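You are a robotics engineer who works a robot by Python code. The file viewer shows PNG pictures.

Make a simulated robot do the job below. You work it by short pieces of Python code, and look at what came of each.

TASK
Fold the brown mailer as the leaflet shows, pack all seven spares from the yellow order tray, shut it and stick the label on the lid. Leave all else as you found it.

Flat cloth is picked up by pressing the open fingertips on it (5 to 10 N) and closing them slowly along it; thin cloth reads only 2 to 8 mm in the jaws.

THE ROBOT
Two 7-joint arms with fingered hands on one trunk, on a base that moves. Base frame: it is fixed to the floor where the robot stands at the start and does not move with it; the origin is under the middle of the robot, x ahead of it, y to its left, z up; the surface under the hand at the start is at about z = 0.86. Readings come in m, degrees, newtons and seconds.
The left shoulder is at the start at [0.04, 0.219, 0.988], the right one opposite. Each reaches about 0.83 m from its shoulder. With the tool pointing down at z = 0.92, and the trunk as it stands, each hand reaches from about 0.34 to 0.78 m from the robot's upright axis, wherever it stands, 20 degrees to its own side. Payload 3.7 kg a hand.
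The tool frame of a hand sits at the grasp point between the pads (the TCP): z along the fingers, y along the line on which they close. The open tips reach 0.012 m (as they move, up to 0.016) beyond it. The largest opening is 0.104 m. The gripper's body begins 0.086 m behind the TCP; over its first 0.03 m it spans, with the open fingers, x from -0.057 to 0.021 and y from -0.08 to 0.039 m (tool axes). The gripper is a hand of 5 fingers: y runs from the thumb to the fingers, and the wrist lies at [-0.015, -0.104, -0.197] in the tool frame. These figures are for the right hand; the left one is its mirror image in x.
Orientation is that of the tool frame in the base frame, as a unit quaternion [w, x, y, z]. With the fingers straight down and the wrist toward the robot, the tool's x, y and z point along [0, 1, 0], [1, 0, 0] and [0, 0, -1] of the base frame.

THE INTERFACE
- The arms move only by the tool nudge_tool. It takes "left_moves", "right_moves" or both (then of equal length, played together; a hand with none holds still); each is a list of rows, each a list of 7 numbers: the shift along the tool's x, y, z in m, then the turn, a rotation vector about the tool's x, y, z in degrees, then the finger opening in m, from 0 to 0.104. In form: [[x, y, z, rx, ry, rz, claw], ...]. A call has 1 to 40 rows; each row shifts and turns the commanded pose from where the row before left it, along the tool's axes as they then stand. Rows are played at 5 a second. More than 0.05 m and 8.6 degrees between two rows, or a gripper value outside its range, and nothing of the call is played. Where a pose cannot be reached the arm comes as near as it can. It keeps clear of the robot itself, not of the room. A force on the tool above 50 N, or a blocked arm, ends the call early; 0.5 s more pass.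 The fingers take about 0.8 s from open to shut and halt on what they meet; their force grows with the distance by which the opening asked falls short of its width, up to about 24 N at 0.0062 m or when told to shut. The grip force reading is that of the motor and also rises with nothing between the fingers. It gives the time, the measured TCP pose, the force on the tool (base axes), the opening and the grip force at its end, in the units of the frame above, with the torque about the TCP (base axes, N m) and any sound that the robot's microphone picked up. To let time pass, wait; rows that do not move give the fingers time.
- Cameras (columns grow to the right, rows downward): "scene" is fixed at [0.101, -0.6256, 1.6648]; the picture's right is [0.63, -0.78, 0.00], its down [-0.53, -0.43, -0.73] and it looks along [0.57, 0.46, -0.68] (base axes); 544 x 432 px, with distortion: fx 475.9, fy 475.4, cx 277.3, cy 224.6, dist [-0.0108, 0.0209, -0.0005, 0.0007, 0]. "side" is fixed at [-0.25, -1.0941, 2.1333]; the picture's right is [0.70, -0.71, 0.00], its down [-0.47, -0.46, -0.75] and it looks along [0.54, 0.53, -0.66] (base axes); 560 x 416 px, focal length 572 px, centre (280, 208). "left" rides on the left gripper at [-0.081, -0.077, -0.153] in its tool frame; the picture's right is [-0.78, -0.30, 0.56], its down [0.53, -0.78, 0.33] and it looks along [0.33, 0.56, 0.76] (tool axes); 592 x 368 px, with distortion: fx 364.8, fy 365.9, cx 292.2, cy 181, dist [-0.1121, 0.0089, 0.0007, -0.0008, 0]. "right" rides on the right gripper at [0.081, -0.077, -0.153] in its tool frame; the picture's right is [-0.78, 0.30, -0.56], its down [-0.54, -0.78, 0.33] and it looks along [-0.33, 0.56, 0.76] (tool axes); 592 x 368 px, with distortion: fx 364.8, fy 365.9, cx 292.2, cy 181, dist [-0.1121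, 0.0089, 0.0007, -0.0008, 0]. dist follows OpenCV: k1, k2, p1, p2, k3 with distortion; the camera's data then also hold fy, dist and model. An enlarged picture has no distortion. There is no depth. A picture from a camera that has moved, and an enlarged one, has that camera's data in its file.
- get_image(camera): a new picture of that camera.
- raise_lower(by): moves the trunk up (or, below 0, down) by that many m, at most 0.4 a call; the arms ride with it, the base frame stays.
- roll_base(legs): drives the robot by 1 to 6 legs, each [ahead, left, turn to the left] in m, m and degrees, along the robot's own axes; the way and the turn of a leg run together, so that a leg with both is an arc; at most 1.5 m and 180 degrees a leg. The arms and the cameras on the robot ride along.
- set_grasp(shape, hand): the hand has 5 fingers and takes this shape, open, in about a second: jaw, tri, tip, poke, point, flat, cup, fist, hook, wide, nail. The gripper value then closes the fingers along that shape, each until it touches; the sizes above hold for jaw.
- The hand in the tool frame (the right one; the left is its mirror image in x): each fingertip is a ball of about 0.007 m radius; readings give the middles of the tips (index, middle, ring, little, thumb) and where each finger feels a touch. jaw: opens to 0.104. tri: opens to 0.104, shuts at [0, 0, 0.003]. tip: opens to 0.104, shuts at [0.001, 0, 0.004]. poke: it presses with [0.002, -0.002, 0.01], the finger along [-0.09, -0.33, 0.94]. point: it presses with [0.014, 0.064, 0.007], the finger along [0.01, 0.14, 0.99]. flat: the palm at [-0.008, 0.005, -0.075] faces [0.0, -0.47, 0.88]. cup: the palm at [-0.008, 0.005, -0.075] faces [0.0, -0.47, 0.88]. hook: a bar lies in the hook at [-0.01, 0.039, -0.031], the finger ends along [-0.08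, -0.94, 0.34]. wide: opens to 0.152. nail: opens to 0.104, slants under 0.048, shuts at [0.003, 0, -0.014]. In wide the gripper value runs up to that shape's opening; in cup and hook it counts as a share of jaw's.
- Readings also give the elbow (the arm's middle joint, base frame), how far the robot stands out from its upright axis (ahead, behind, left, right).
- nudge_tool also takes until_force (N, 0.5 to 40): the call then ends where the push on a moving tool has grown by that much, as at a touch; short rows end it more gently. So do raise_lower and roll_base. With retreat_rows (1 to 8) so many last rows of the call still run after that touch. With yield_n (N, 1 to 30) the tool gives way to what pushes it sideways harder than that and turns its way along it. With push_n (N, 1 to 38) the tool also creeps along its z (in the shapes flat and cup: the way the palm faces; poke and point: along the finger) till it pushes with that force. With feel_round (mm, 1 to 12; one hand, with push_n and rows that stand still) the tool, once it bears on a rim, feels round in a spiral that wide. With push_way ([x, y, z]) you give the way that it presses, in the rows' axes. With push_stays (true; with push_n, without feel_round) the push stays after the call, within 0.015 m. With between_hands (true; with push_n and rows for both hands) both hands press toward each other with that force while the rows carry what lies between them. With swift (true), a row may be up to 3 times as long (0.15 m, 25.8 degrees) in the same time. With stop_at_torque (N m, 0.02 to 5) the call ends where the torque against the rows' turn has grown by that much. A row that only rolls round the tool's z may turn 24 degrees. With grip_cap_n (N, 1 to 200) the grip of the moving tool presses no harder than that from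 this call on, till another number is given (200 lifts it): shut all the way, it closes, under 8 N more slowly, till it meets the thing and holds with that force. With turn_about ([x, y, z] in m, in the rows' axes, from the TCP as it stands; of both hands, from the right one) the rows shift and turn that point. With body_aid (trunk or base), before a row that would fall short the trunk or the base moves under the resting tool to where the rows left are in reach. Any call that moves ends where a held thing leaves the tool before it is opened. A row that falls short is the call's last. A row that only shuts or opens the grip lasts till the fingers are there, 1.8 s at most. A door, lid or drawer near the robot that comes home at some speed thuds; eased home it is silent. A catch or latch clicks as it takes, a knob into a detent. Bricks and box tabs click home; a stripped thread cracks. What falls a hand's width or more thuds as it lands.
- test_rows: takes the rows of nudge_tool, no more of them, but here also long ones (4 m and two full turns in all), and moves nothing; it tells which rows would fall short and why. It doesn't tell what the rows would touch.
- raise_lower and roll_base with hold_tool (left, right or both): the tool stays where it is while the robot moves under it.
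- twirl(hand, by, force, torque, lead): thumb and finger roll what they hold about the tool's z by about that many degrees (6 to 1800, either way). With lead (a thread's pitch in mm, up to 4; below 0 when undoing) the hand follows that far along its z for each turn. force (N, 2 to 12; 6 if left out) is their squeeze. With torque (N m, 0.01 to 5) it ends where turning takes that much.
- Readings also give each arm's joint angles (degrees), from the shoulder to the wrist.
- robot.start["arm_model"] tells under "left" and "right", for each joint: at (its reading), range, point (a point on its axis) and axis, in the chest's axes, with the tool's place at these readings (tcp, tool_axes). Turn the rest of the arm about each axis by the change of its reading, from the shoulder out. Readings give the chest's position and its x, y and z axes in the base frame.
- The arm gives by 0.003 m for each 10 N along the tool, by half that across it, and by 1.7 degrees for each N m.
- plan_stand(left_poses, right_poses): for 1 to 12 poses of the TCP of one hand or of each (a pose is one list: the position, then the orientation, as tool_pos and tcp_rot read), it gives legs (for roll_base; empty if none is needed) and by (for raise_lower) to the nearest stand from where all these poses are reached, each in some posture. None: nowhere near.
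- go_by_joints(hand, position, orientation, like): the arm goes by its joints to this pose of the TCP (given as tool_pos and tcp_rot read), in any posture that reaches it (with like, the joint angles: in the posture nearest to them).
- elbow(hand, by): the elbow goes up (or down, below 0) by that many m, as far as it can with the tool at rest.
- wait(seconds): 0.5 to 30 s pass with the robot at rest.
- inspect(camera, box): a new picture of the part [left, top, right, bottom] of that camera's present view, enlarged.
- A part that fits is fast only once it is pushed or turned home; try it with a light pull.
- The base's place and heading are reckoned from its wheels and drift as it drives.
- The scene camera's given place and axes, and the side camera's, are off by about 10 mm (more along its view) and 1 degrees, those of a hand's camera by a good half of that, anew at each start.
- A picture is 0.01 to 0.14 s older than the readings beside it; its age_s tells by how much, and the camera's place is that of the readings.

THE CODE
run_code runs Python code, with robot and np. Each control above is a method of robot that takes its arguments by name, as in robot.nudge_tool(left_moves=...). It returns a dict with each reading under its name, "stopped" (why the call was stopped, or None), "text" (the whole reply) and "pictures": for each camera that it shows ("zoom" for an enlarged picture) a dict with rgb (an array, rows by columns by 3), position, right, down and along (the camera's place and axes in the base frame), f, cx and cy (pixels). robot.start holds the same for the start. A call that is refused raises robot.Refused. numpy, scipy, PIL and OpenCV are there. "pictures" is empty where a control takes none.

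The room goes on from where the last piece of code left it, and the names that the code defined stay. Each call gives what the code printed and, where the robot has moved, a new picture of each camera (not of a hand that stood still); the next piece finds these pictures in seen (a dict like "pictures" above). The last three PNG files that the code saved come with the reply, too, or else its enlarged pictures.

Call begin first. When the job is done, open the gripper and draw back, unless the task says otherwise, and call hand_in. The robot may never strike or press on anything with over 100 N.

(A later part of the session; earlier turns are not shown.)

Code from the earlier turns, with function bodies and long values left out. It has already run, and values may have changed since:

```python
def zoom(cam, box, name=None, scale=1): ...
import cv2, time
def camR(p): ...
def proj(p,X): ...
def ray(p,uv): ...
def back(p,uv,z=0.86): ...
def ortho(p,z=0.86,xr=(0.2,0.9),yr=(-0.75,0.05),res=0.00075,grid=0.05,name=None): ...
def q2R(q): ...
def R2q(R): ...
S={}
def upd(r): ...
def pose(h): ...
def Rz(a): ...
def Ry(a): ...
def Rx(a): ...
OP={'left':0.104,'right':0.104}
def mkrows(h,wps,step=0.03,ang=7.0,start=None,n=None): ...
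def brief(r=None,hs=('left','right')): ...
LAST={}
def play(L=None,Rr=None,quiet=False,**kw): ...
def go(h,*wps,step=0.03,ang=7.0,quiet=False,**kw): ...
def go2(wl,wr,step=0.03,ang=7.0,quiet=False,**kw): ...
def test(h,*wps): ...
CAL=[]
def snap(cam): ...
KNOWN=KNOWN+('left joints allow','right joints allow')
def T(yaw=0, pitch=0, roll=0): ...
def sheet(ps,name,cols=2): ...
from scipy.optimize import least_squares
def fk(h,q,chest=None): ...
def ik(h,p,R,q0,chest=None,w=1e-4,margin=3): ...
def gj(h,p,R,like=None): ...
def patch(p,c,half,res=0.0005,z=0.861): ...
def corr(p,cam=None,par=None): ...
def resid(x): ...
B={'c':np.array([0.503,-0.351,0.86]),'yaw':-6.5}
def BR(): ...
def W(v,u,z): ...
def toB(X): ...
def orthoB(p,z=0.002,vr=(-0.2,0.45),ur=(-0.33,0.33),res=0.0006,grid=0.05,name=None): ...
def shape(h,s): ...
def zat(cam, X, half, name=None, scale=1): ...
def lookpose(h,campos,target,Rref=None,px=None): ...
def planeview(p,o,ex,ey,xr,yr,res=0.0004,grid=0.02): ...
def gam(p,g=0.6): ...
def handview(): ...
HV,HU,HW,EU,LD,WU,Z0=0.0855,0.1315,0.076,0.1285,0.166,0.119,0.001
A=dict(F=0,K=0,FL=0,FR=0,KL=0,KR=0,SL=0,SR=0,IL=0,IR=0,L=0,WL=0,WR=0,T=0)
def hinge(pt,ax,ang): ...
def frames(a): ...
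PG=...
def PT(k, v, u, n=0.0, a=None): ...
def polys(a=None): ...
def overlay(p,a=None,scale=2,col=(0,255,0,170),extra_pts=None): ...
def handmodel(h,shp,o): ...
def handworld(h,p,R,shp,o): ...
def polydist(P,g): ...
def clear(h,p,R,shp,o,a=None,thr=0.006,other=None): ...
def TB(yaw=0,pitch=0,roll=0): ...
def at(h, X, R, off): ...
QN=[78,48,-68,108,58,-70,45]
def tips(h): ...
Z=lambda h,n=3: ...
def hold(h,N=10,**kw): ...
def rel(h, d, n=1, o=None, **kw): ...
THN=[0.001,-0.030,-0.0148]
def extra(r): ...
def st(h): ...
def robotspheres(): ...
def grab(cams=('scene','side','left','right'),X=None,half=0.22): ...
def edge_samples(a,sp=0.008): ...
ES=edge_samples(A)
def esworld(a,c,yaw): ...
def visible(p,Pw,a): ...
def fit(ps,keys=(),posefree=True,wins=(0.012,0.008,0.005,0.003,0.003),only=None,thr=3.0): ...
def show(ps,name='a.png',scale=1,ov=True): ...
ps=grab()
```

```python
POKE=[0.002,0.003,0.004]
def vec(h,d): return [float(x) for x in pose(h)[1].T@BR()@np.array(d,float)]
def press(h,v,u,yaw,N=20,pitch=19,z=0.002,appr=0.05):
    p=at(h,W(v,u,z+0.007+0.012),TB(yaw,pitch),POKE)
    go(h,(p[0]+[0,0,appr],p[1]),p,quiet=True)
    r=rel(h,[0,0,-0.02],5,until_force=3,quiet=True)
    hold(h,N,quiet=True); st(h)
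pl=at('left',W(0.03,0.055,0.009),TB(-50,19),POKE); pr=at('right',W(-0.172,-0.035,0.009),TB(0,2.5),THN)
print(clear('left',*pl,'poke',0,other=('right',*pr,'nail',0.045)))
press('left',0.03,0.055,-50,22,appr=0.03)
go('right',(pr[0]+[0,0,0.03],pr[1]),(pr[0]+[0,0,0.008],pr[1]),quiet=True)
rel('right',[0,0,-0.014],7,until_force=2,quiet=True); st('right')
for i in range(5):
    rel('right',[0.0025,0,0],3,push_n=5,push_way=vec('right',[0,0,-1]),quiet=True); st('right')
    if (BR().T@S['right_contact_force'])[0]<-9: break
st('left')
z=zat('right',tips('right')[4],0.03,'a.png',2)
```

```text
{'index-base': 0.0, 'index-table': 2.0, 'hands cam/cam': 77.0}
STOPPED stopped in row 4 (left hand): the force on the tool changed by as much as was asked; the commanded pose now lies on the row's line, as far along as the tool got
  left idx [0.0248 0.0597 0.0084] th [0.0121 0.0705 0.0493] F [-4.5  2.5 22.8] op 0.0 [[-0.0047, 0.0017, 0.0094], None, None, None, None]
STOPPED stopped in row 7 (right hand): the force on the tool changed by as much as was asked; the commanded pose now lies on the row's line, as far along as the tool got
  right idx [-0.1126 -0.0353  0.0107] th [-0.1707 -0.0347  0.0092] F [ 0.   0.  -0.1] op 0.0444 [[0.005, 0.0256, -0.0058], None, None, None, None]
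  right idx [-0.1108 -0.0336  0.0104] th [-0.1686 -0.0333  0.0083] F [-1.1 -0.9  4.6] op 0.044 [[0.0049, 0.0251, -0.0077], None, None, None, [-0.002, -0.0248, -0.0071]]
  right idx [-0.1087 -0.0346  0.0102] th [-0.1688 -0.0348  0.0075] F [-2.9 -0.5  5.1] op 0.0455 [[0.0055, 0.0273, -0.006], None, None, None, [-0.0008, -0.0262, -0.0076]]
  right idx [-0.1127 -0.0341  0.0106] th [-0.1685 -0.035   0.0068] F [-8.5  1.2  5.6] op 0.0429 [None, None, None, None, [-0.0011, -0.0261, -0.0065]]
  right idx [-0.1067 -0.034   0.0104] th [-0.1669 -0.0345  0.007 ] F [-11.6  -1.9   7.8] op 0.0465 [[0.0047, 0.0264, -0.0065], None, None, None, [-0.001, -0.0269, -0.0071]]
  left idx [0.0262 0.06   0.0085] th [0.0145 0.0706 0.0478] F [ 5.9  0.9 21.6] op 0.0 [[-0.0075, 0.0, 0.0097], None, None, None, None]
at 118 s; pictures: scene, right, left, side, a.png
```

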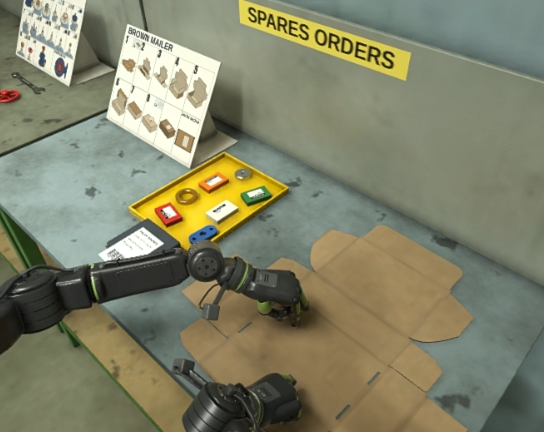

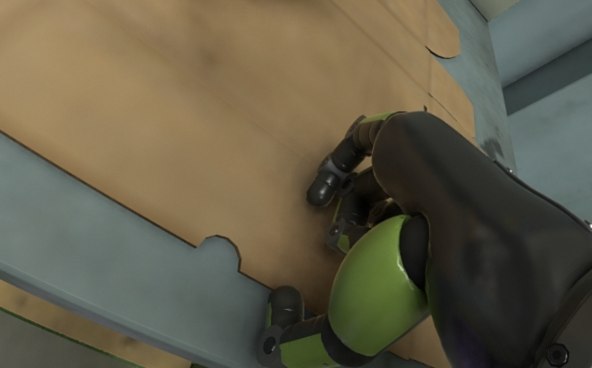

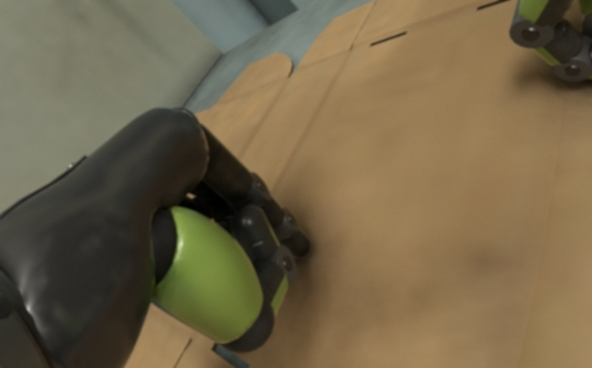

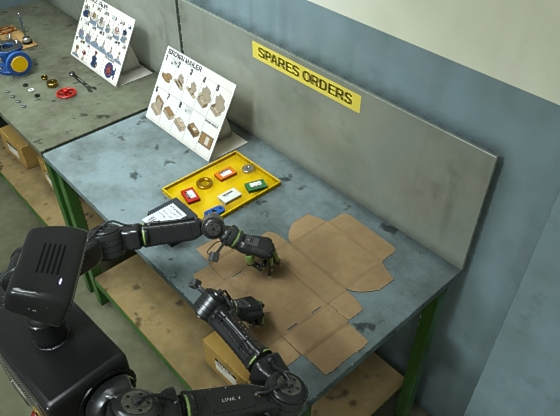

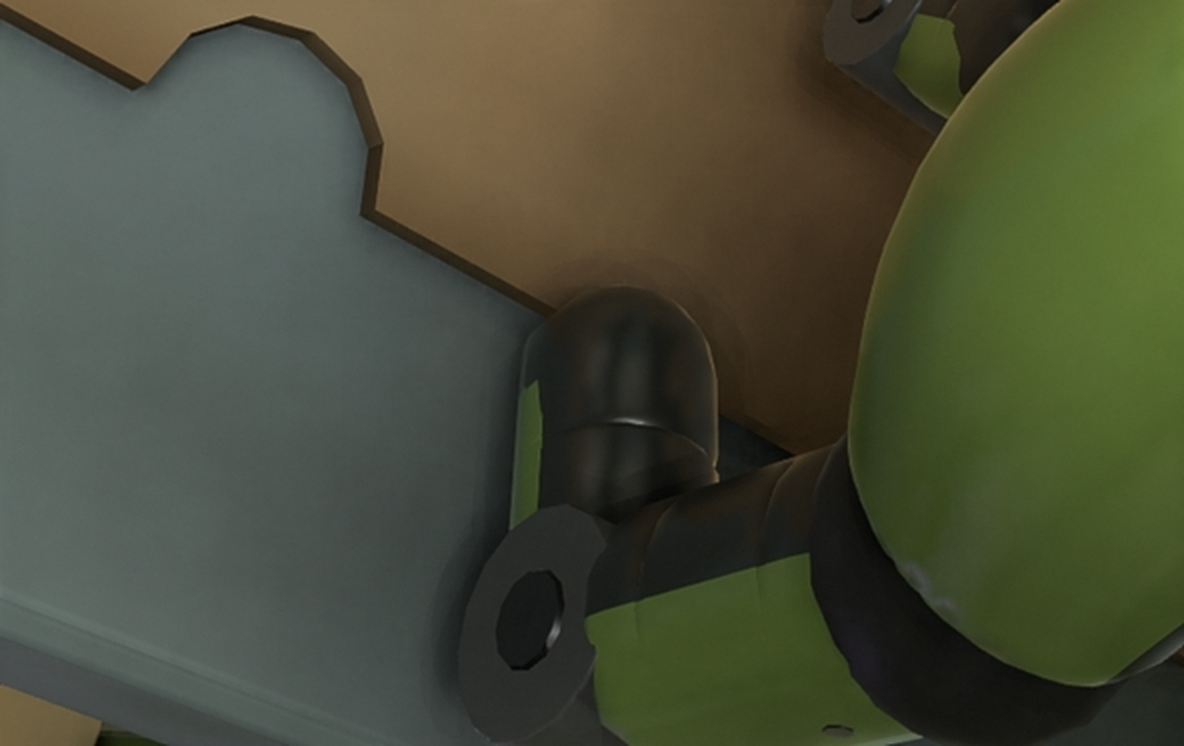

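```python
ims=[]
for i in range(6):
    rel('right',[0.0002,0,0.003],2,quiet=True); st('right')
    ims.append(zat('right',tips('right')[4],0.03))
sheet(ims,'a.png')
```

```text
right idx [-0.1039 -0.0356  0.0112] th [-0.1653 -0.0352  0.0099] F [-10.4  -1.1   1.7] op 0.0448 [[0.0047, 0.0267, -0.0066], None, None, None, [-0.0025, -0.0266, -0.0065]]
  right idx [-0.103  -0.0355  0.0111] th [-0.1622 -0.036   0.011 ] F [-9.7 -1.9 -0.9] op 0.0462 [None, None, None, None, [-0.0029, -0.024, -0.0073]]
  right idx [-0.103  -0.0357  0.0158] th [-0.1628 -0.0354  0.0143] F [-7.5 -1.7 -0.9] op 0.0445 [None, None, None, None, [-0.0024, -0.025, -0.0075]]
  right idx [-0.1022 -0.0361  0.0191] th [-0.162  -0.036   0.0176] F [-6.6 -2.5 -2.2] op 0.0448 [None, None, None, None, [-0.002, -0.0258, -0.0063]]
  right idx [-0.1008 -0.0353  0.0231] th [-0.1605 -0.0348  0.0212] F [ 0.1 -0.4 -1.2] op 0.0448 
  right idx [-0.0987 -0.0362  0.0272] th [-0.1585 -0.0357  0.0253] F [-0.3 -0.2 -1.4] op 0.0448
at 124 s; pictures: scene, right, side, a.png
```

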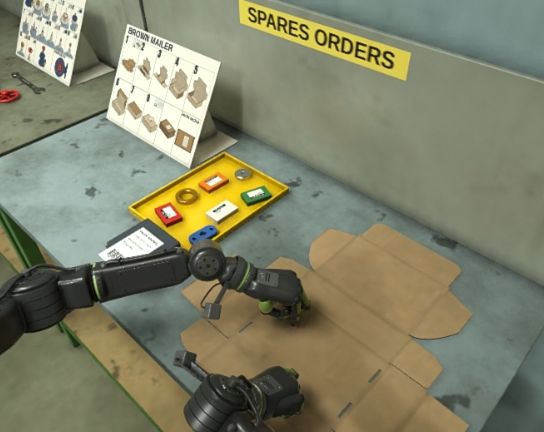

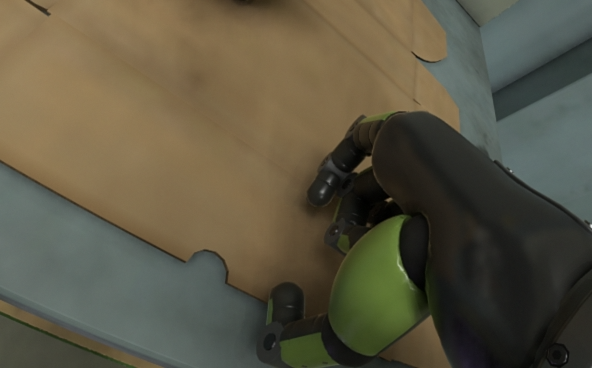

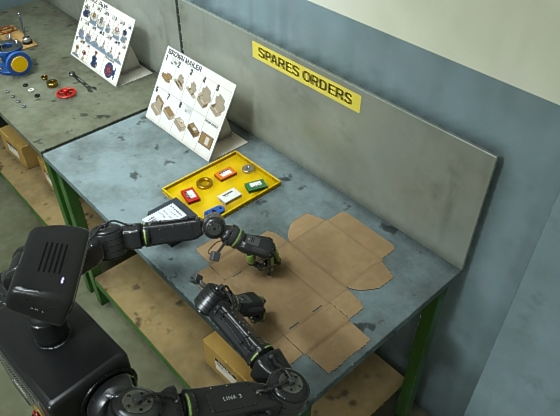

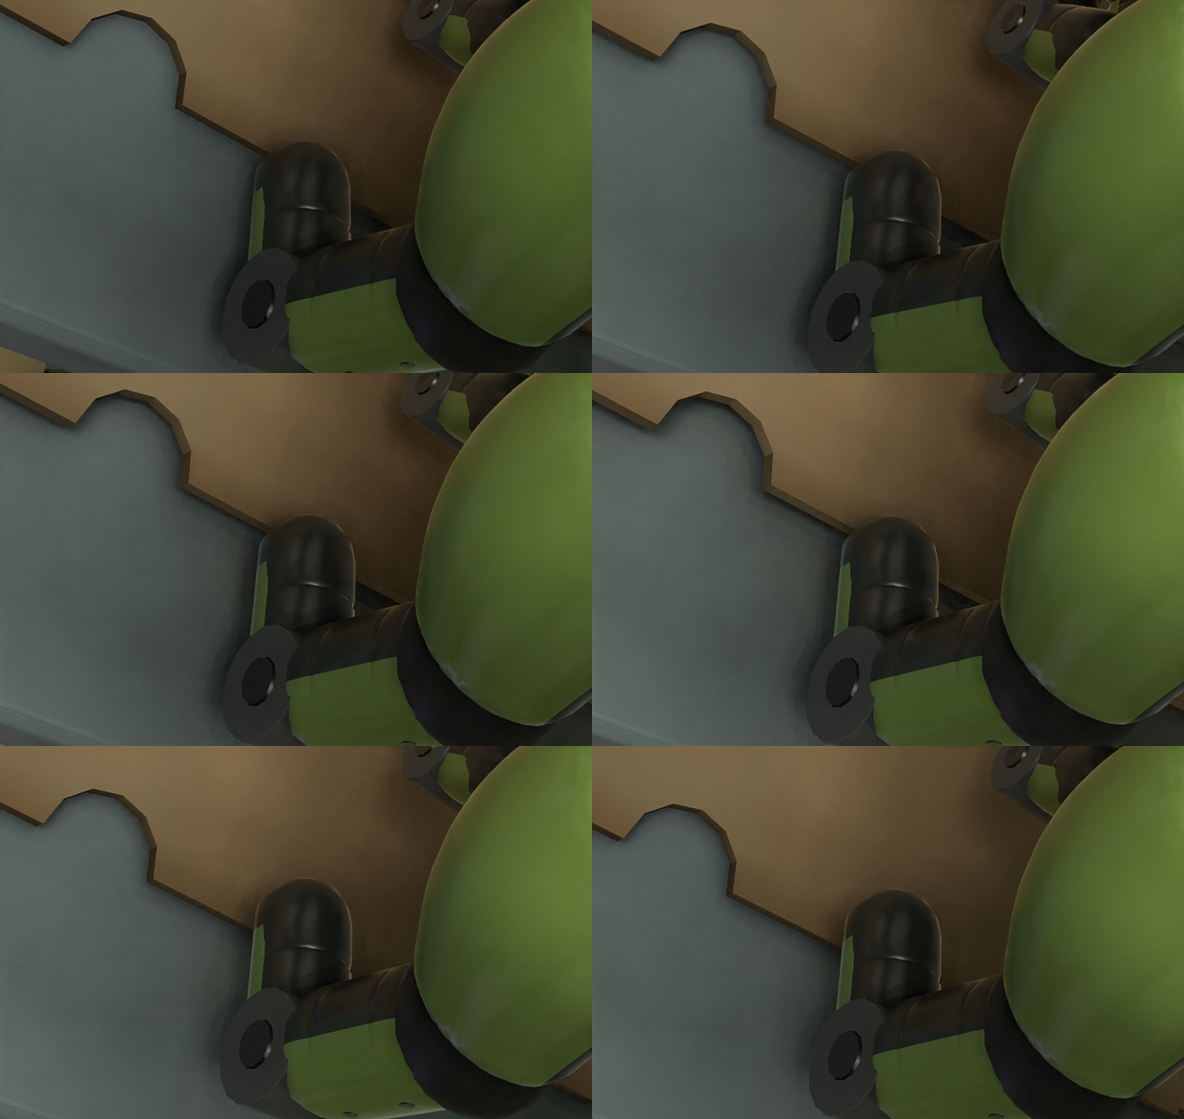

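```python
rel('right',[-0.01,-0.06,0.07],4,quiet=True); rel('left',[0,0.02,0.05],3,quiet=True)
shape('right','poke')
ps=grab(); fit(ps,wins=(0.02,0.012,0.008,0.005,0.003,0.003)); fit(ps,keys=['F'],wins=(0.004,0.003))
ortho(corr(CAL[-1]),xr=(0.25,1.05),yr=(-0.72,0.3),res=0.0009,name='a.png')
show(ps,'b.png')
```

```text
right poke 0.0001 [[0.002, 0.003, 0.0045], [-0.0087, -0.0035, -0.0413], [-0.0247, -0.0072, -0.0517], [-0.039, -0.0093, -0.0559], [0.0122, 0.0002, -0.0388]]
fit c [ 0.5135 -0.3517] yaw -4.6 {} med 0.47 n 1136
fit c [ 0.5137 -0.3517] yaw -4.6 {'F': -2.9} med 0.48 n 1132
at 128 s; pictures: scene, right, left, side, a.png, b.png
```

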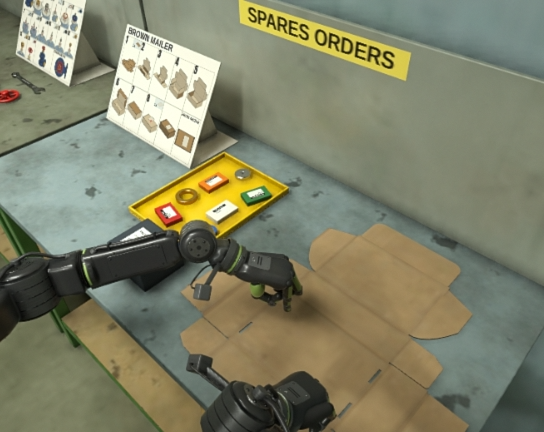

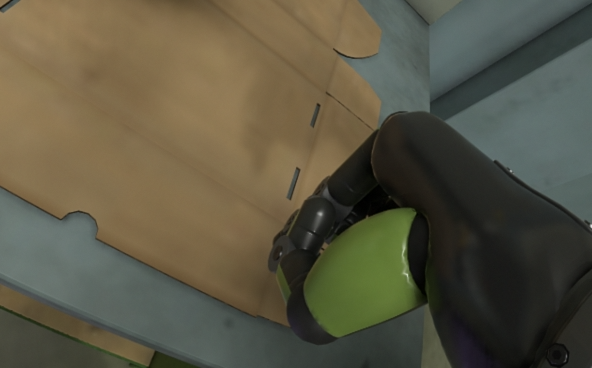

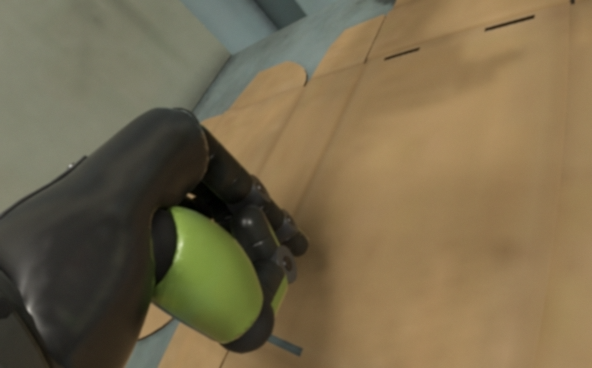

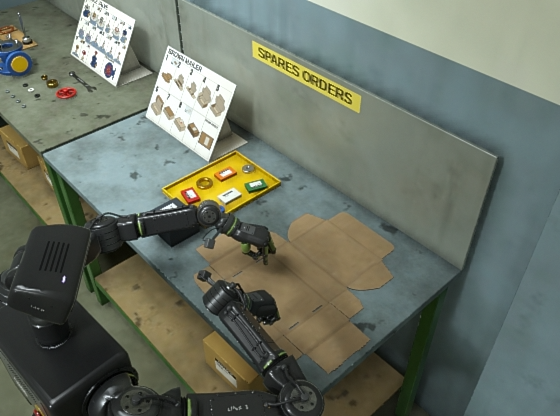

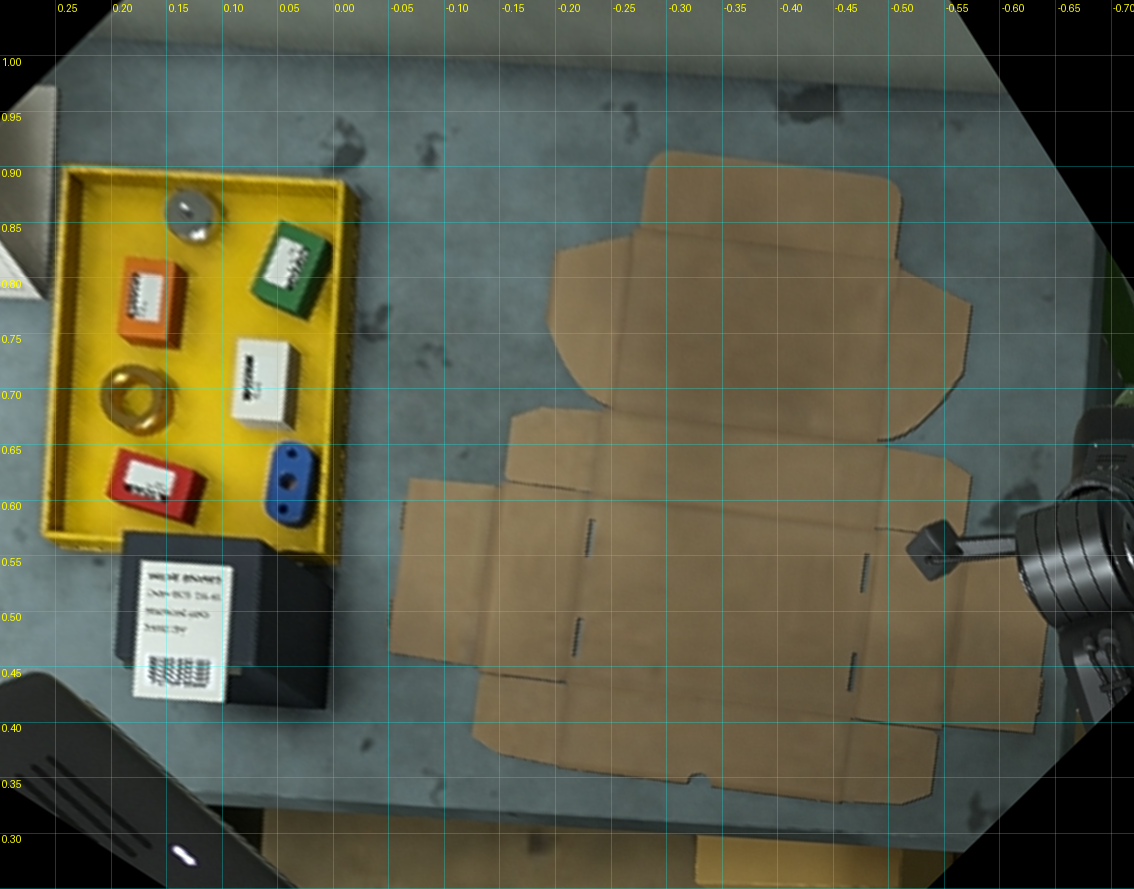

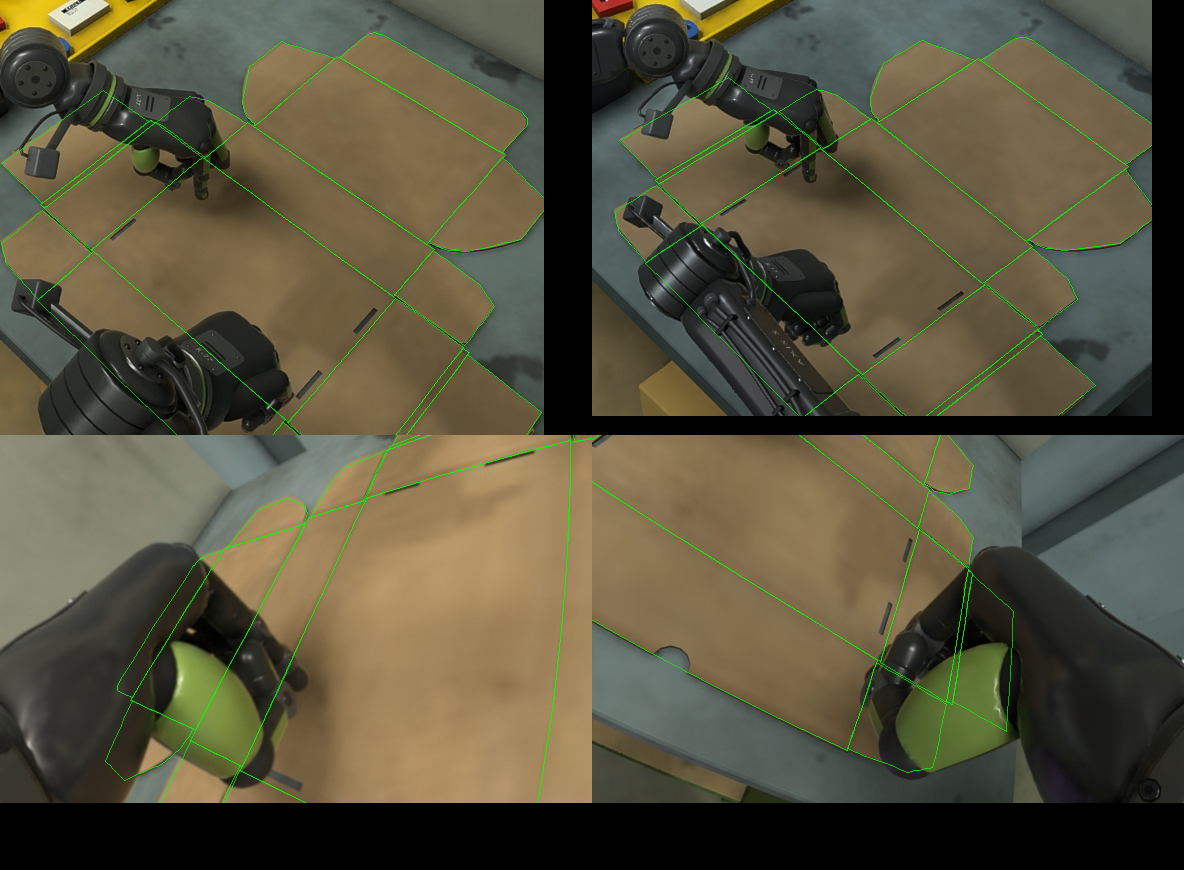

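```python
A['F']=0
def drag(c,yaw,vl=0.0,ul=0.10,vr=0.0,ur=-0.10,N=6,yl=-45,yr=45,appr=0.04,lift=0.04):
    press('left',vl,ul,yl,N,appr=appr); press('right',vr,ur,yr,N,appr=appr)
    c=np.r_[c,B['c'][2]]; dR=Rz(yaw-B['yaw']); n=int(max(np.linalg.norm(c-B['c'])/0.008,abs(yaw-B['yaw'])/2))+1
    rows={}
    for h in('left','right'):
        p,R=pose(h); wps=[]
        for t in np.linspace(0,1,n+1)[1:]:
            Rt=Rz((yaw-B['yaw'])*t); wps.append((B['c']+(c-B['c'])*t+Rt@(p-B['c']),Rt@R))
        rows[h]=mkrows(h,wps,n=[1]*n)
    play(rows['left'],rows['right'],push_n=N)
    B['c']=c; B['yaw']=yaw
    up=lambda h:[(pose(h)[0]+[0,0,lift],None)]
    go2(up('left'),up('right'),quiet=True)
print(clear('left',*at('left',W(0,0.1,0.009),TB(-45,19),POKE),'poke',0,other=('right',*at('right',W(0,-0.1,0.009),TB(45,19),POKE),'poke',0)))
drag([0.432,-0.36],-3.1)
ps=grab(); fit(ps,wins=(0.02,0.012,0.008,0.005,0.003,0.003)); show(ps)
```

```text
{'index-base': 0.0, 'index-table': 2.0, 'hands index/index': 172.0}
STOPPED stopped in row 5 (left hand): the force on the tool changed by as much as was asked; the commanded pose now lies on the row's line, as far along as the tool got
  left idx [0.0004 0.1022 0.0096] th [-0.0148  0.1124  0.0498] F [-3.   0.3  5.7] op 0.0 [[-0.0047, 0.003, 0.0113], None, None, None, None]
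STOPPED stopped in row 5 (right hand): the force on the tool changed by as much as was asked; the commanded pose now lies on the row's line, as far along as the tool got
  right idx [-0.0003 -0.1018  0.0093] th [-0.0156 -0.1122  0.0495] F [-2.9 -1.9  6.1] op 0.0001 [[0.0043, 0.0049, 0.011], None, None, None, None]
  left p [ 0.4418 -0.254   0.8732] F [4.3 0.3 9.3] M [-0.06  0.03  0.  ] op 0.0 gf 0.1 q [ 60.  44. -70. 102.  60. -36.  10.]
  right p [ 0.4266 -0.4636  0.8723] F [1.1 0.  8.4] M [0.11 0.01 0.  ] op 0.0001 gf 0.1 q [ 62.  56. -75. 108.  59. -31.  16.]
fit c [ 0.4288 -0.3439] yaw -4.9 {} med 0.55 n 667
at 141 s; pictures: scene, right, left, side, a.png
```

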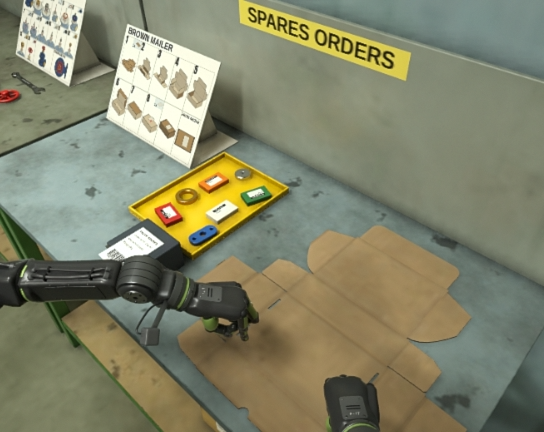

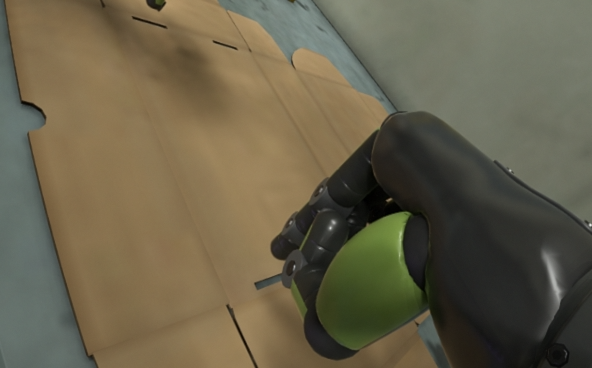

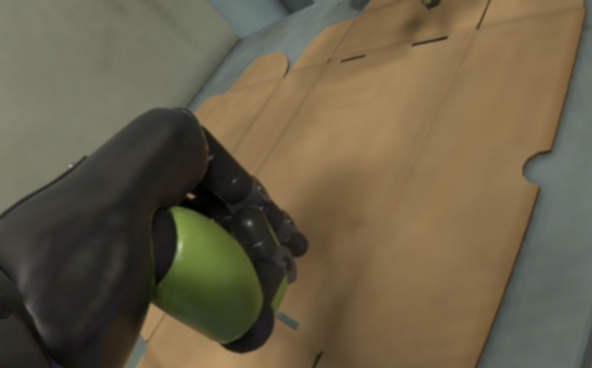

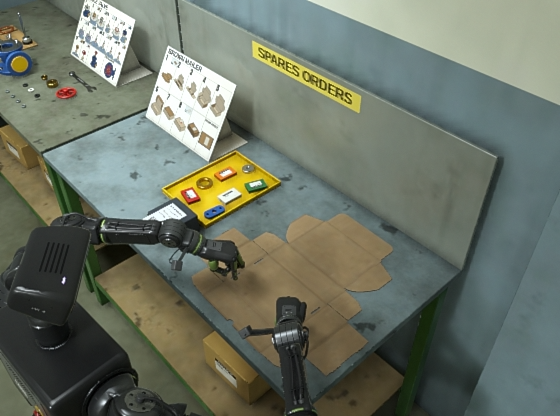

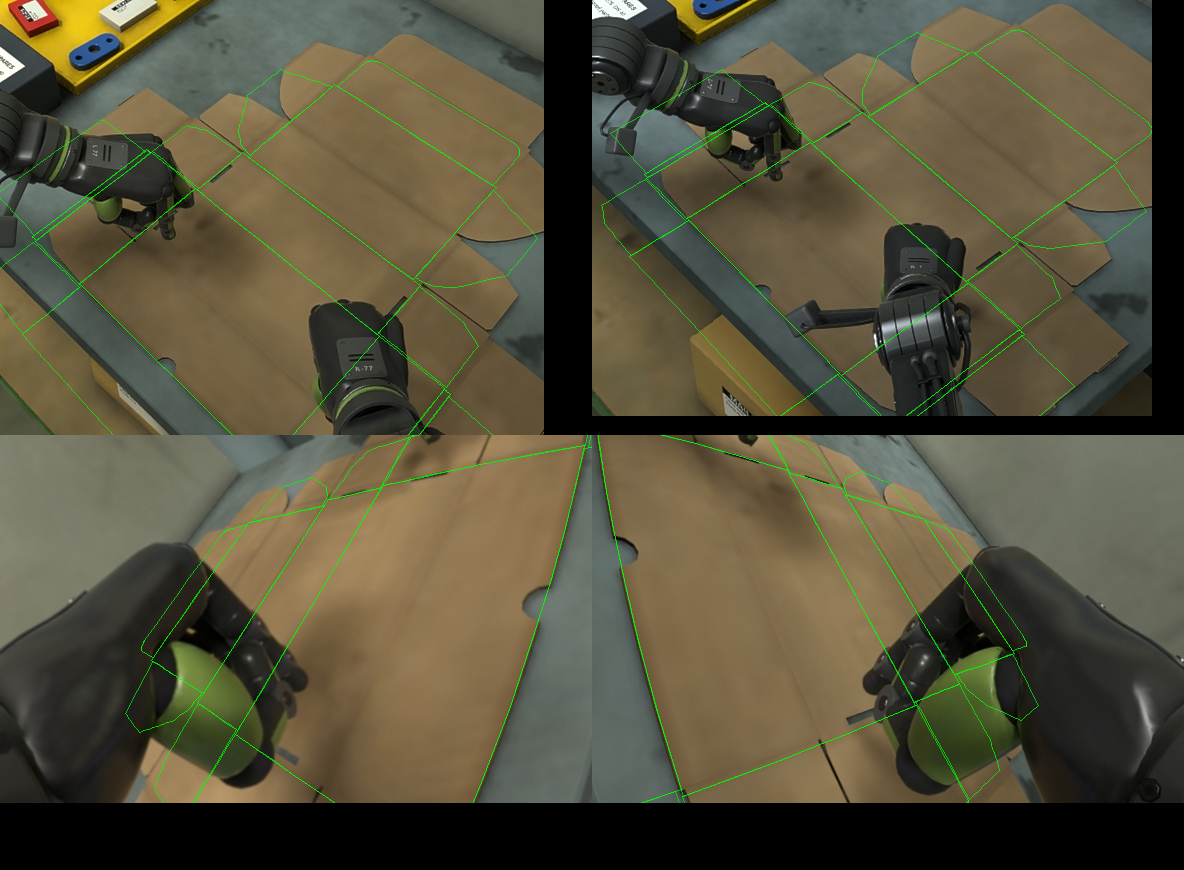

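```python
B['c']=np.array([0.505,-0.352,0.86]); B['yaw']=-4.6
fit(ps,wins=(0.02,0.012,0.008,0.005,0.003,0.003))
print(clear('left',*at('left',W(0,0.1,0.009),TB(-45,36),POKE),'poke',0,thr=0.012))
def press(h,v,u,yaw,N=20,pitch=36,z=0.002,appr=0.05):
    p=at(h,W(v,u,z+0.007+0.010),TB(yaw,pitch),POKE)
    go(h,(p[0]+[0,0,appr],p[1]),p,quiet=True)
    r=rel(h,[0,0,-0.02],5,until_force=3,quiet=True)
    hold(h,N,quiet=True,push_way=vec(h,[0,0,-1])); st(h)
def drag(c,yaw,vl=0.0,ul=0.10,vr=0.0,ur=-0.10,N=6,yl=-45,yr=45,appr=0.04,lift=0.04):
    press('left',vl,ul,yl,N,appr=appr); press('right',vr,ur,yr,N,appr=appr)
    c=np.r_[c,B['c'][2]]; n=int(max(np.linalg.norm(c-B['c'])/0.008,abs(yaw-B['yaw'])/2))+1
    rows={}
    for h in('left','right'):
        p,R=pose(h); wps=[]
        for t in np.linspace(0,1,n+1)[1:]:
            Rt=Rz((yaw-B['yaw'])*t); wps.append((B['c']+(c-B['c'])*t+Rt@(p-B['c']),Rt@R))
        rows[h]=mkrows(h,wps,n=[1]*n)
    play(rows['left'],rows['right'],push_n=N,push_way=vec('right',[0,0,-1]))
    B['c']=c; B['yaw']=yaw
    up=lambda h:[(pose(h)[0]+[0,0,lift],None)]
    go2(up('left'),up('right'),quiet=True)
drag([0.432,-0.36],-3.1,appr=0.02)
ps=grab(); fit(ps,wins=(0.02,0.012,0.008,0.005,0.003,0.003)); show(ps)
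```

```text
fit c [ 0.5055 -0.3509] yaw -4.7 {} med 0.46 n 1314
{'index-base': 1.0, 'thumb-base': 11.7, 'thumb-SL': 11.7, 'index-table': 3.0}
STOPPED stopped in row 5 (left hand): the force on the tool changed by as much as was asked; the commanded pose now lies on the row's line, as far along as the tool got
  left idx [-0.0044  0.1017  0.0076] th [-0.0292  0.1202  0.041 ] F [-1.4  1.2  5.8] op 0.0 [[-0.0018, -0.0007, 0.0066], None, None, None, None]
STOPPED stopped in row 4 (right hand): the force on the tool changed by as much as was asked; the commanded pose now lies on the row's line, as far along as the tool got
  right idx [-0.001  -0.1005  0.0098] th [-0.0249 -0.1177  0.0427] F [ 0.1 -1.6  7. ] op 0.0001 [[0.0022, -0.0008, 0.0061], None, None, None, None]
  left p [ 0.433  -0.2548  0.87  ] F [ 2.6 -0.9  6.3] M [-0.04  0.    0.02] op 0.0 gf 0.0 q [ 41.  46. -56. 105.  56. -19.   2.]
  right p [ 0.424  -0.4627  0.869 ] F [2.7 1.3 8.5] M [ 0.06  0.   -0.01] op 0.0001 gf 0.0 q [ 41.  58. -60. 108.  50. -12.  14.]
fit c [ 0.4452 -0.3588] yaw -4.1 {} med 0.45 n 1381
at 152 s; pictures: scene, right, left, side, a.png
```

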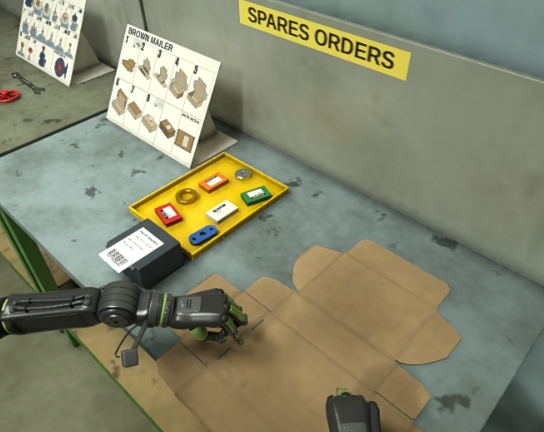

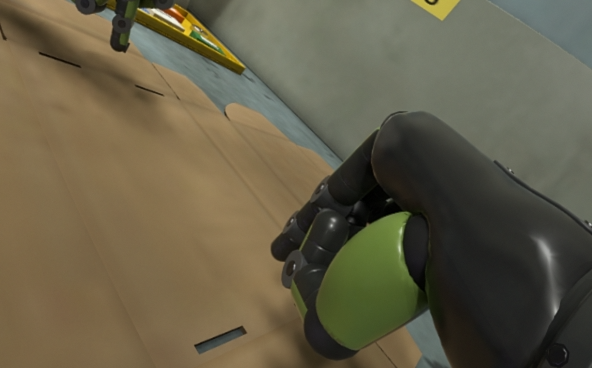

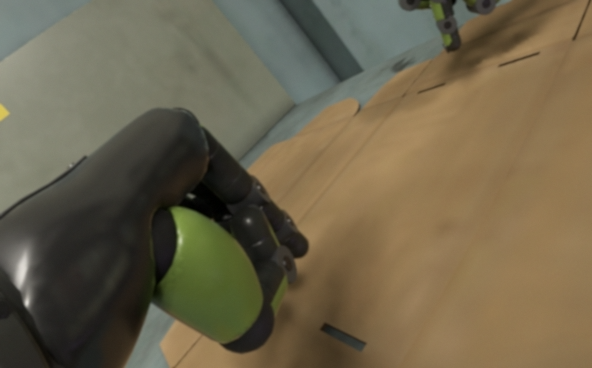

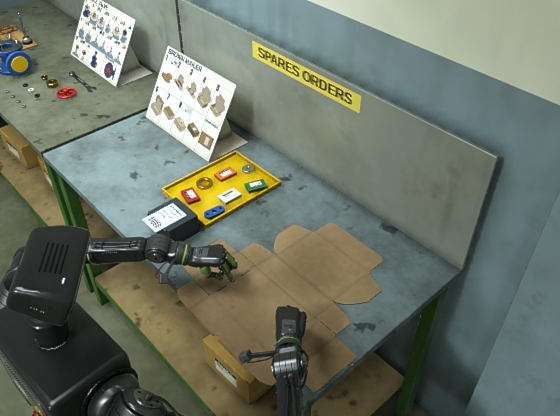

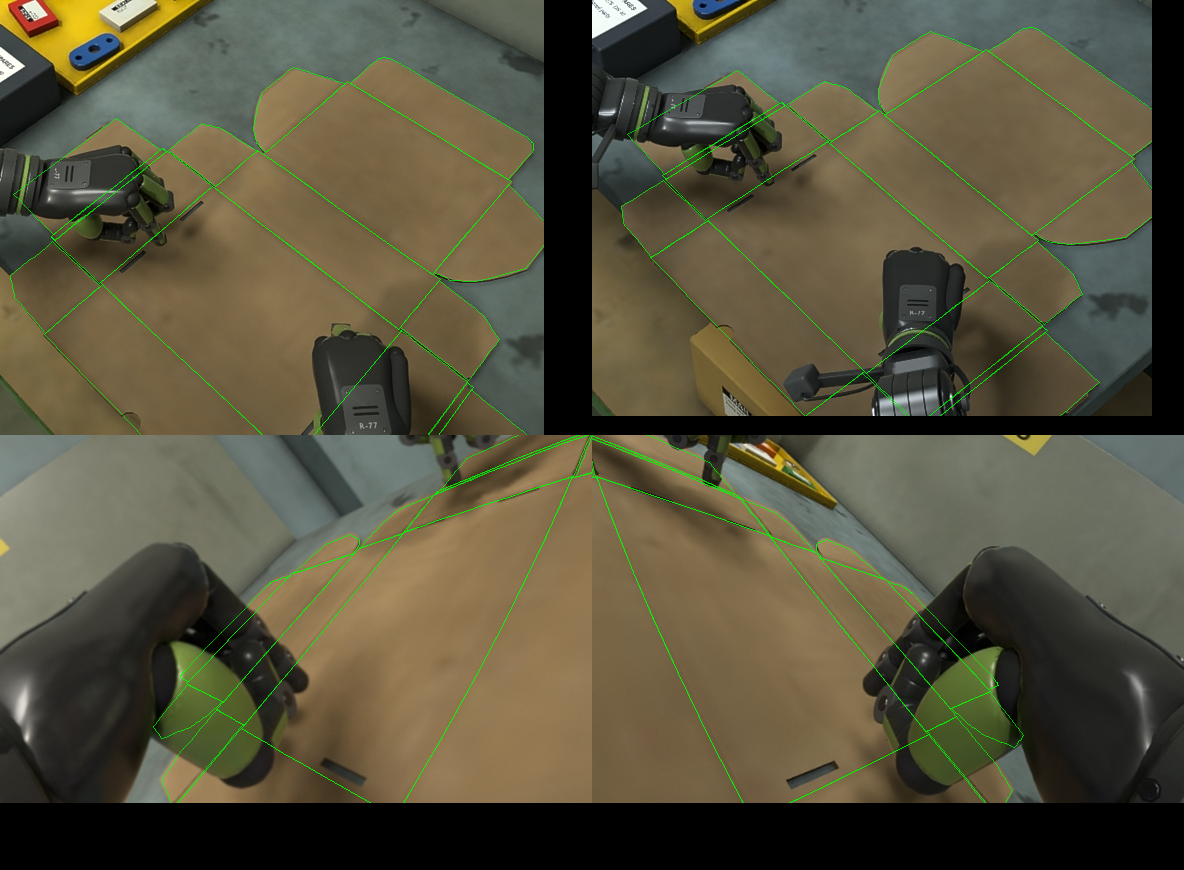

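```python
pl=at('left',W(0.03,0.07,0.009),TB(-65,20),POKE)
def fpath(th,r=0.064,u=-0.05,pitch=26): return at('right',PT('F',-HV-r,u,-0.0085,{'F':th}),TB(0,pitch),THN)
for th in(-6,0,20,45,70,90,110,130):
    pr=fpath(th); print(th,clear('right',*pr,'nail',0.045,{'F':th}),clear('left',*pl,'poke',0,{'F':th},thr=0.015,other=('right',*pr,'nail',0.045)),ik('right',*pr,QN)[0].round(0))
```

```text
-6 {'index-base': 5.5, 'index-F': 3.3, 'thumb-F': 0.7, 'index-table': 4.4, 'thumb-table': -27.6} {'index-base': 0.1, 'index-table': 2.1, 'hands index/index': 137.0} [  50.   33.  -87.  131.  -12. -100.   88.]
0 {'thumb-F': 0.8, 'thumb-table': -20.9} {'index-base': 0.1, 'index-table': 2.1, 'hands index/index': 137.0} [  51.   33.  -87.  132.  -11. -101.   88.]
20 {'thumb-F': 1.1, 'thumb-table': 1.5} {'index-base': 0.1, 'index-table': 2.1, 'hands index/index': 135.0} [  54.   33.  -85.  134.   -7. -104.   87.]
45 {'thumb-F': 1.4} {'index-base': 0.1, 'index-table': 2.1, 'hands index/index': 126.0} [  58.   33.  -83.  134.   -2. -105.   86.]
70 {'thumb-F': 1.5} {'index-base': 0.1, 'index-table': 2.1, 'hands index/index': 117.0} [  61.   33.  -80.  132.    3. -103.   84.]
90 {'thumb-F': 1.5} {'index-base': 0.1, 'index-table': 2.1, 'hands index/index': 109.0} [ 63.  33. -79. 129.   5. -99.  83.]
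110 {'thumb-F': 1.3} {'index-base': 0.1, 'index-table': 2.1, 'hands index/index': 103.0} [ 63.  34. -78. 125.   6. -95.  82.]
130 {'thumb-F': 1.1} {'index-base': 0.1, 'index-table': 2.1, 'hands cam/cam': 94.0} [ 63.  33. -78. 120.   6. -91.  81.]
at 152 s; pictures: none, as the robot has not moved
```

```python
rel('right',[0,0,0.04],2,quiet=True)
shape('right','nail')
press('left',0.03,0.07,-65,15,pitch=20,appr=0.03)
def fpath(th,r=0.064,u=-0.07,pitch=26): return at('right',PT('F',-HV-r,u,-0.0085,{'F':th}),TB(10,pitch),THN)
p0=fpath(-5); p1=(p0[0]+BR()@[-0.035,0,0],p0[1])
wps=[(p1[0]+[0,0,0.09],p1[1],0.045),p1,p0]
test('right',*wps,*[fpath(t) for t in range(0,131,15)])
go('right',*wps[:2]); go('right',p0,step=0.01); st('right')
z=zat('right',tips('right')[4],0.05,'a.png',1.5)
```

```text
right nail 0.0948 [[-0.0008, 0.0536, 0.0043], [-0.0092, -0.0043, -0.0471], [-0.0247, -0.0076, -0.0557], [-0.0368, -0.0089, -0.0618], [-0.0005, -0.0563, 0.0031]]
STOPPED stopped in row 5 (left hand): the force on the tool changed by as much as was asked; the commanded pose now lies on the row's line, as far along as the tool got
  left idx [0.0284 0.0728 0.0096] th [0.0167 0.0877 0.0494] F [-2.   1.9 16.1] op 0.0 [[-0.0045, 0.0024, 0.0113], None, None, None, None]
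right hand would fall short: row 4, 5 (row 4: joint 4 at its end (1 is at the shoulder); short by 0.009 m and 2.0 degrees; another posture of the arm reaches the last pose; with body_aid the robot looks for a place from which the rows are in reach)
right fingertips at the last pose, as now bent (base frame): [[0.466, -0.417, 0.943], [0.392, -0.434, 0.961], [0.387, -0.451, 0.967], [0.384, -0.463, 0.973], [0.361, -0.428, 0.894]]
   > right hand out of reach, approached as far as the arm can: row 5 (row 5: joint 4 at its end (1 is at the shoulder); short by 0.012 m and 3.0 degrees)
  right p [ 0.3266 -0.425   0.9376] F [0.6 0.1 0. ] M [-0.01 -0.03 -0.01] op 0.0534 gf 0.1 q [ 32.  43. -48. 144.   6. -80.  54.]
  right p [ 0.3194 -0.4174  0.8638] F [-5.9 -3.4 33. ] M [-0.32  1.23  0.08] op 0.0446 gf 0.1 q [ 24.  36. -55. 137. -11. -83.  59.]
  right idx [-0.102  -0.0631  0.0286] th [-0.1505 -0.0746  0.0077] F [-5.6 -3.8 33. ] op 0.0446 [None, None, None, None, [-0.0048, -0.0361, -0.0108]]
at 164 s; pictures: scene, right, left, side, a.png
```

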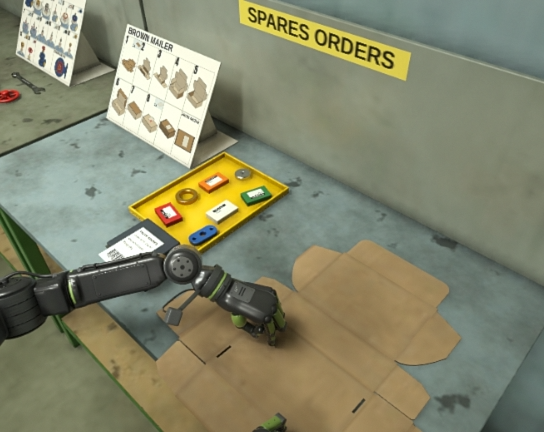

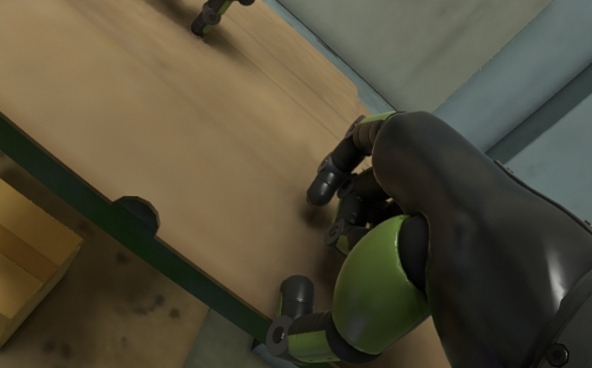

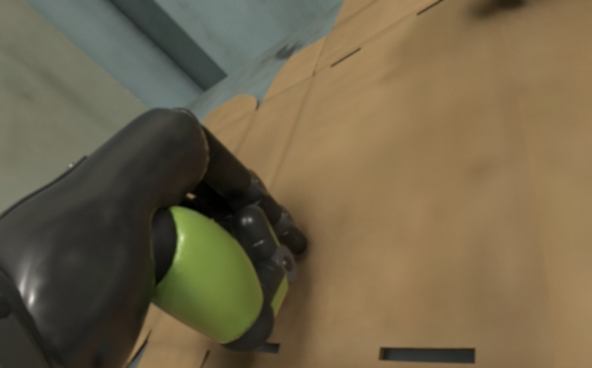

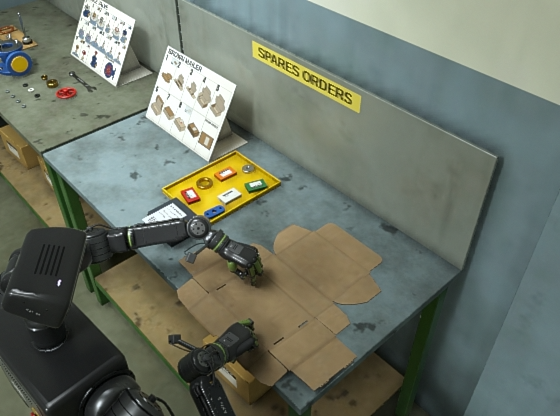

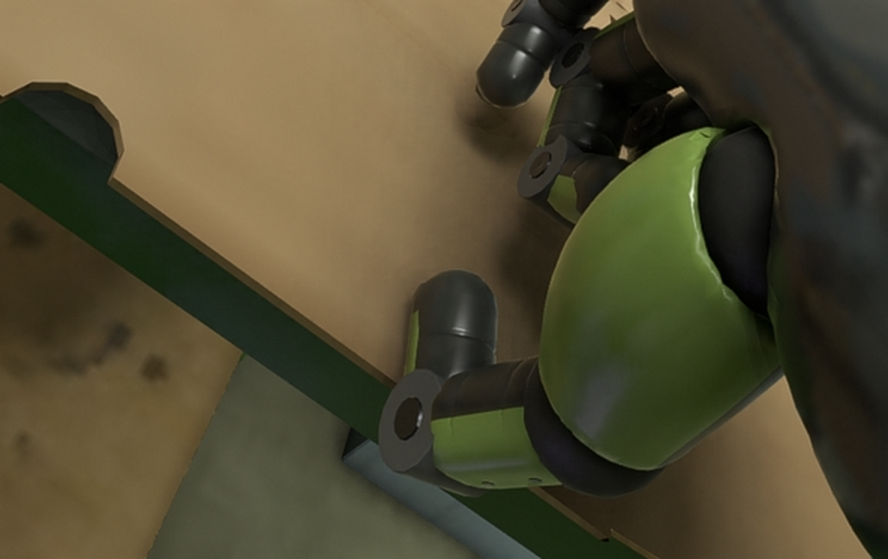

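```python
rel('right',[0.0,0,0.06],4); rel('left',[0,0,0.05],3,quiet=True)
class Halt(Exception): pass
def play(L=None,Rr=None,quiet=False,pre=True,**kw):
    n=max(len(L or []),len(Rr or []))
    if L is not None: L=L+[[0,0,0,0,0,0,L[-1][6]]]*(n-len(L))
    if Rr is not None: Rr=Rr+[[0,0,0,0,0,0,Rr[-1][6]]]*(n-len(Rr))
    for i in range(0,n,40):
        a={}
        if L is not None: a['left_moves']=L[i:i+40]
        if Rr is not None: a['right_moves']=Rr[i:i+40]
        if pre and any(abs(np.array(v)[:,:6]).max()>0 for v in a.values()):
            t=robot.test_rows(**a)['text']
            if 'every row is in reach' not in t: raise Halt(t[:400])
        r=upd(robot.nudge_tool(**a,**kw)); LAST['r']=r
        for h in('left','right'):
            if h+'_moves' in a: OP[h]=a[h+'_moves'][-1][6]
        extra(r)
        if 'out of reach' in r['text']: brief(); raise Halt('fell short')
        if r['stopped']:
            if 'as much as was asked' not in r['stopped']: brief(); raise Halt(r['stopped'])
            if not quiet: print('touch:',r['stopped'][:25])
            break
    if not quiet: brief(hs=[h for h,x in(('left',L),('right',Rr)) if x is not None])
    return r
r=upd(robot.roll_base(legs=[[-0.07,0,0]])); print(r['stopped'],S['robot x, y, heading'],S['chest position']); brief()
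go2([(W(0.0,0.14,0.10),TB(-50,20))],[(W(-0.08,-0.10,0.12),TB(10,10))])
ps=grab(); fit(ps[2:],keys=['F'],wins=(0.012,0.008,0.005,0.003,0.003));fit(ps[:2],keys=['F'],wins=(0.012,0.008,0.005,0.003,0.003)); show(ps)
```

```text
right p [ 0.3229 -0.4153  0.908 ] F [-0.1  0.2 -0.2] M [0.02 0.   0.  ] op 0.0451 gf 0.1 q [ 30.  33. -53. 141.  -6. -92.  56.]
None [-0.1682, -0.3246, 0.2] [-0.1686, -0.3213, 1.1335]
  left p [ 0.4109 -0.2825  0.9116] F [-0.5  0.2 -0.7] M [-0.02  0.05  0.  ] op 0.0 gf 0.1 q [ 65.  31. -62.  78.  99. -50. -40.]
  right p [ 0.2541 -0.4132  0.9074] F [ 0.2 -0.2  0.1] M [ 0.    0.06 -0.03] op 0.0451 gf 0.0 q [ 30.  33. -53. 141.  -6. -92.  56.]
  left p [ 0.4514 -0.2183  0.9614] F [ 1.3 -0.8  0.2] M [ 0.    0.02 -0.02] op 0.0 gf 0.0 q [ 70.  37. -61.  79.  92. -49. -24.]
  right p [ 0.3572 -0.4564  0.9788] F [-0.4 -0.3  0.1] M [ 0.03 -0.01  0.01] op 0.0451 gf 0.0 q [ 52.  29. -36. 117.  30. -99.  40.]
fit c [ 0.4458 -0.3596] yaw -4.7 {'F': 5.7} med 0.51 n 471
fit c [ 0.4445 -0.3581] yaw -4.2 {'F': -1.2} med 0.39 n 915
at 171 s; pictures: scene, right, left, side, a.png
```

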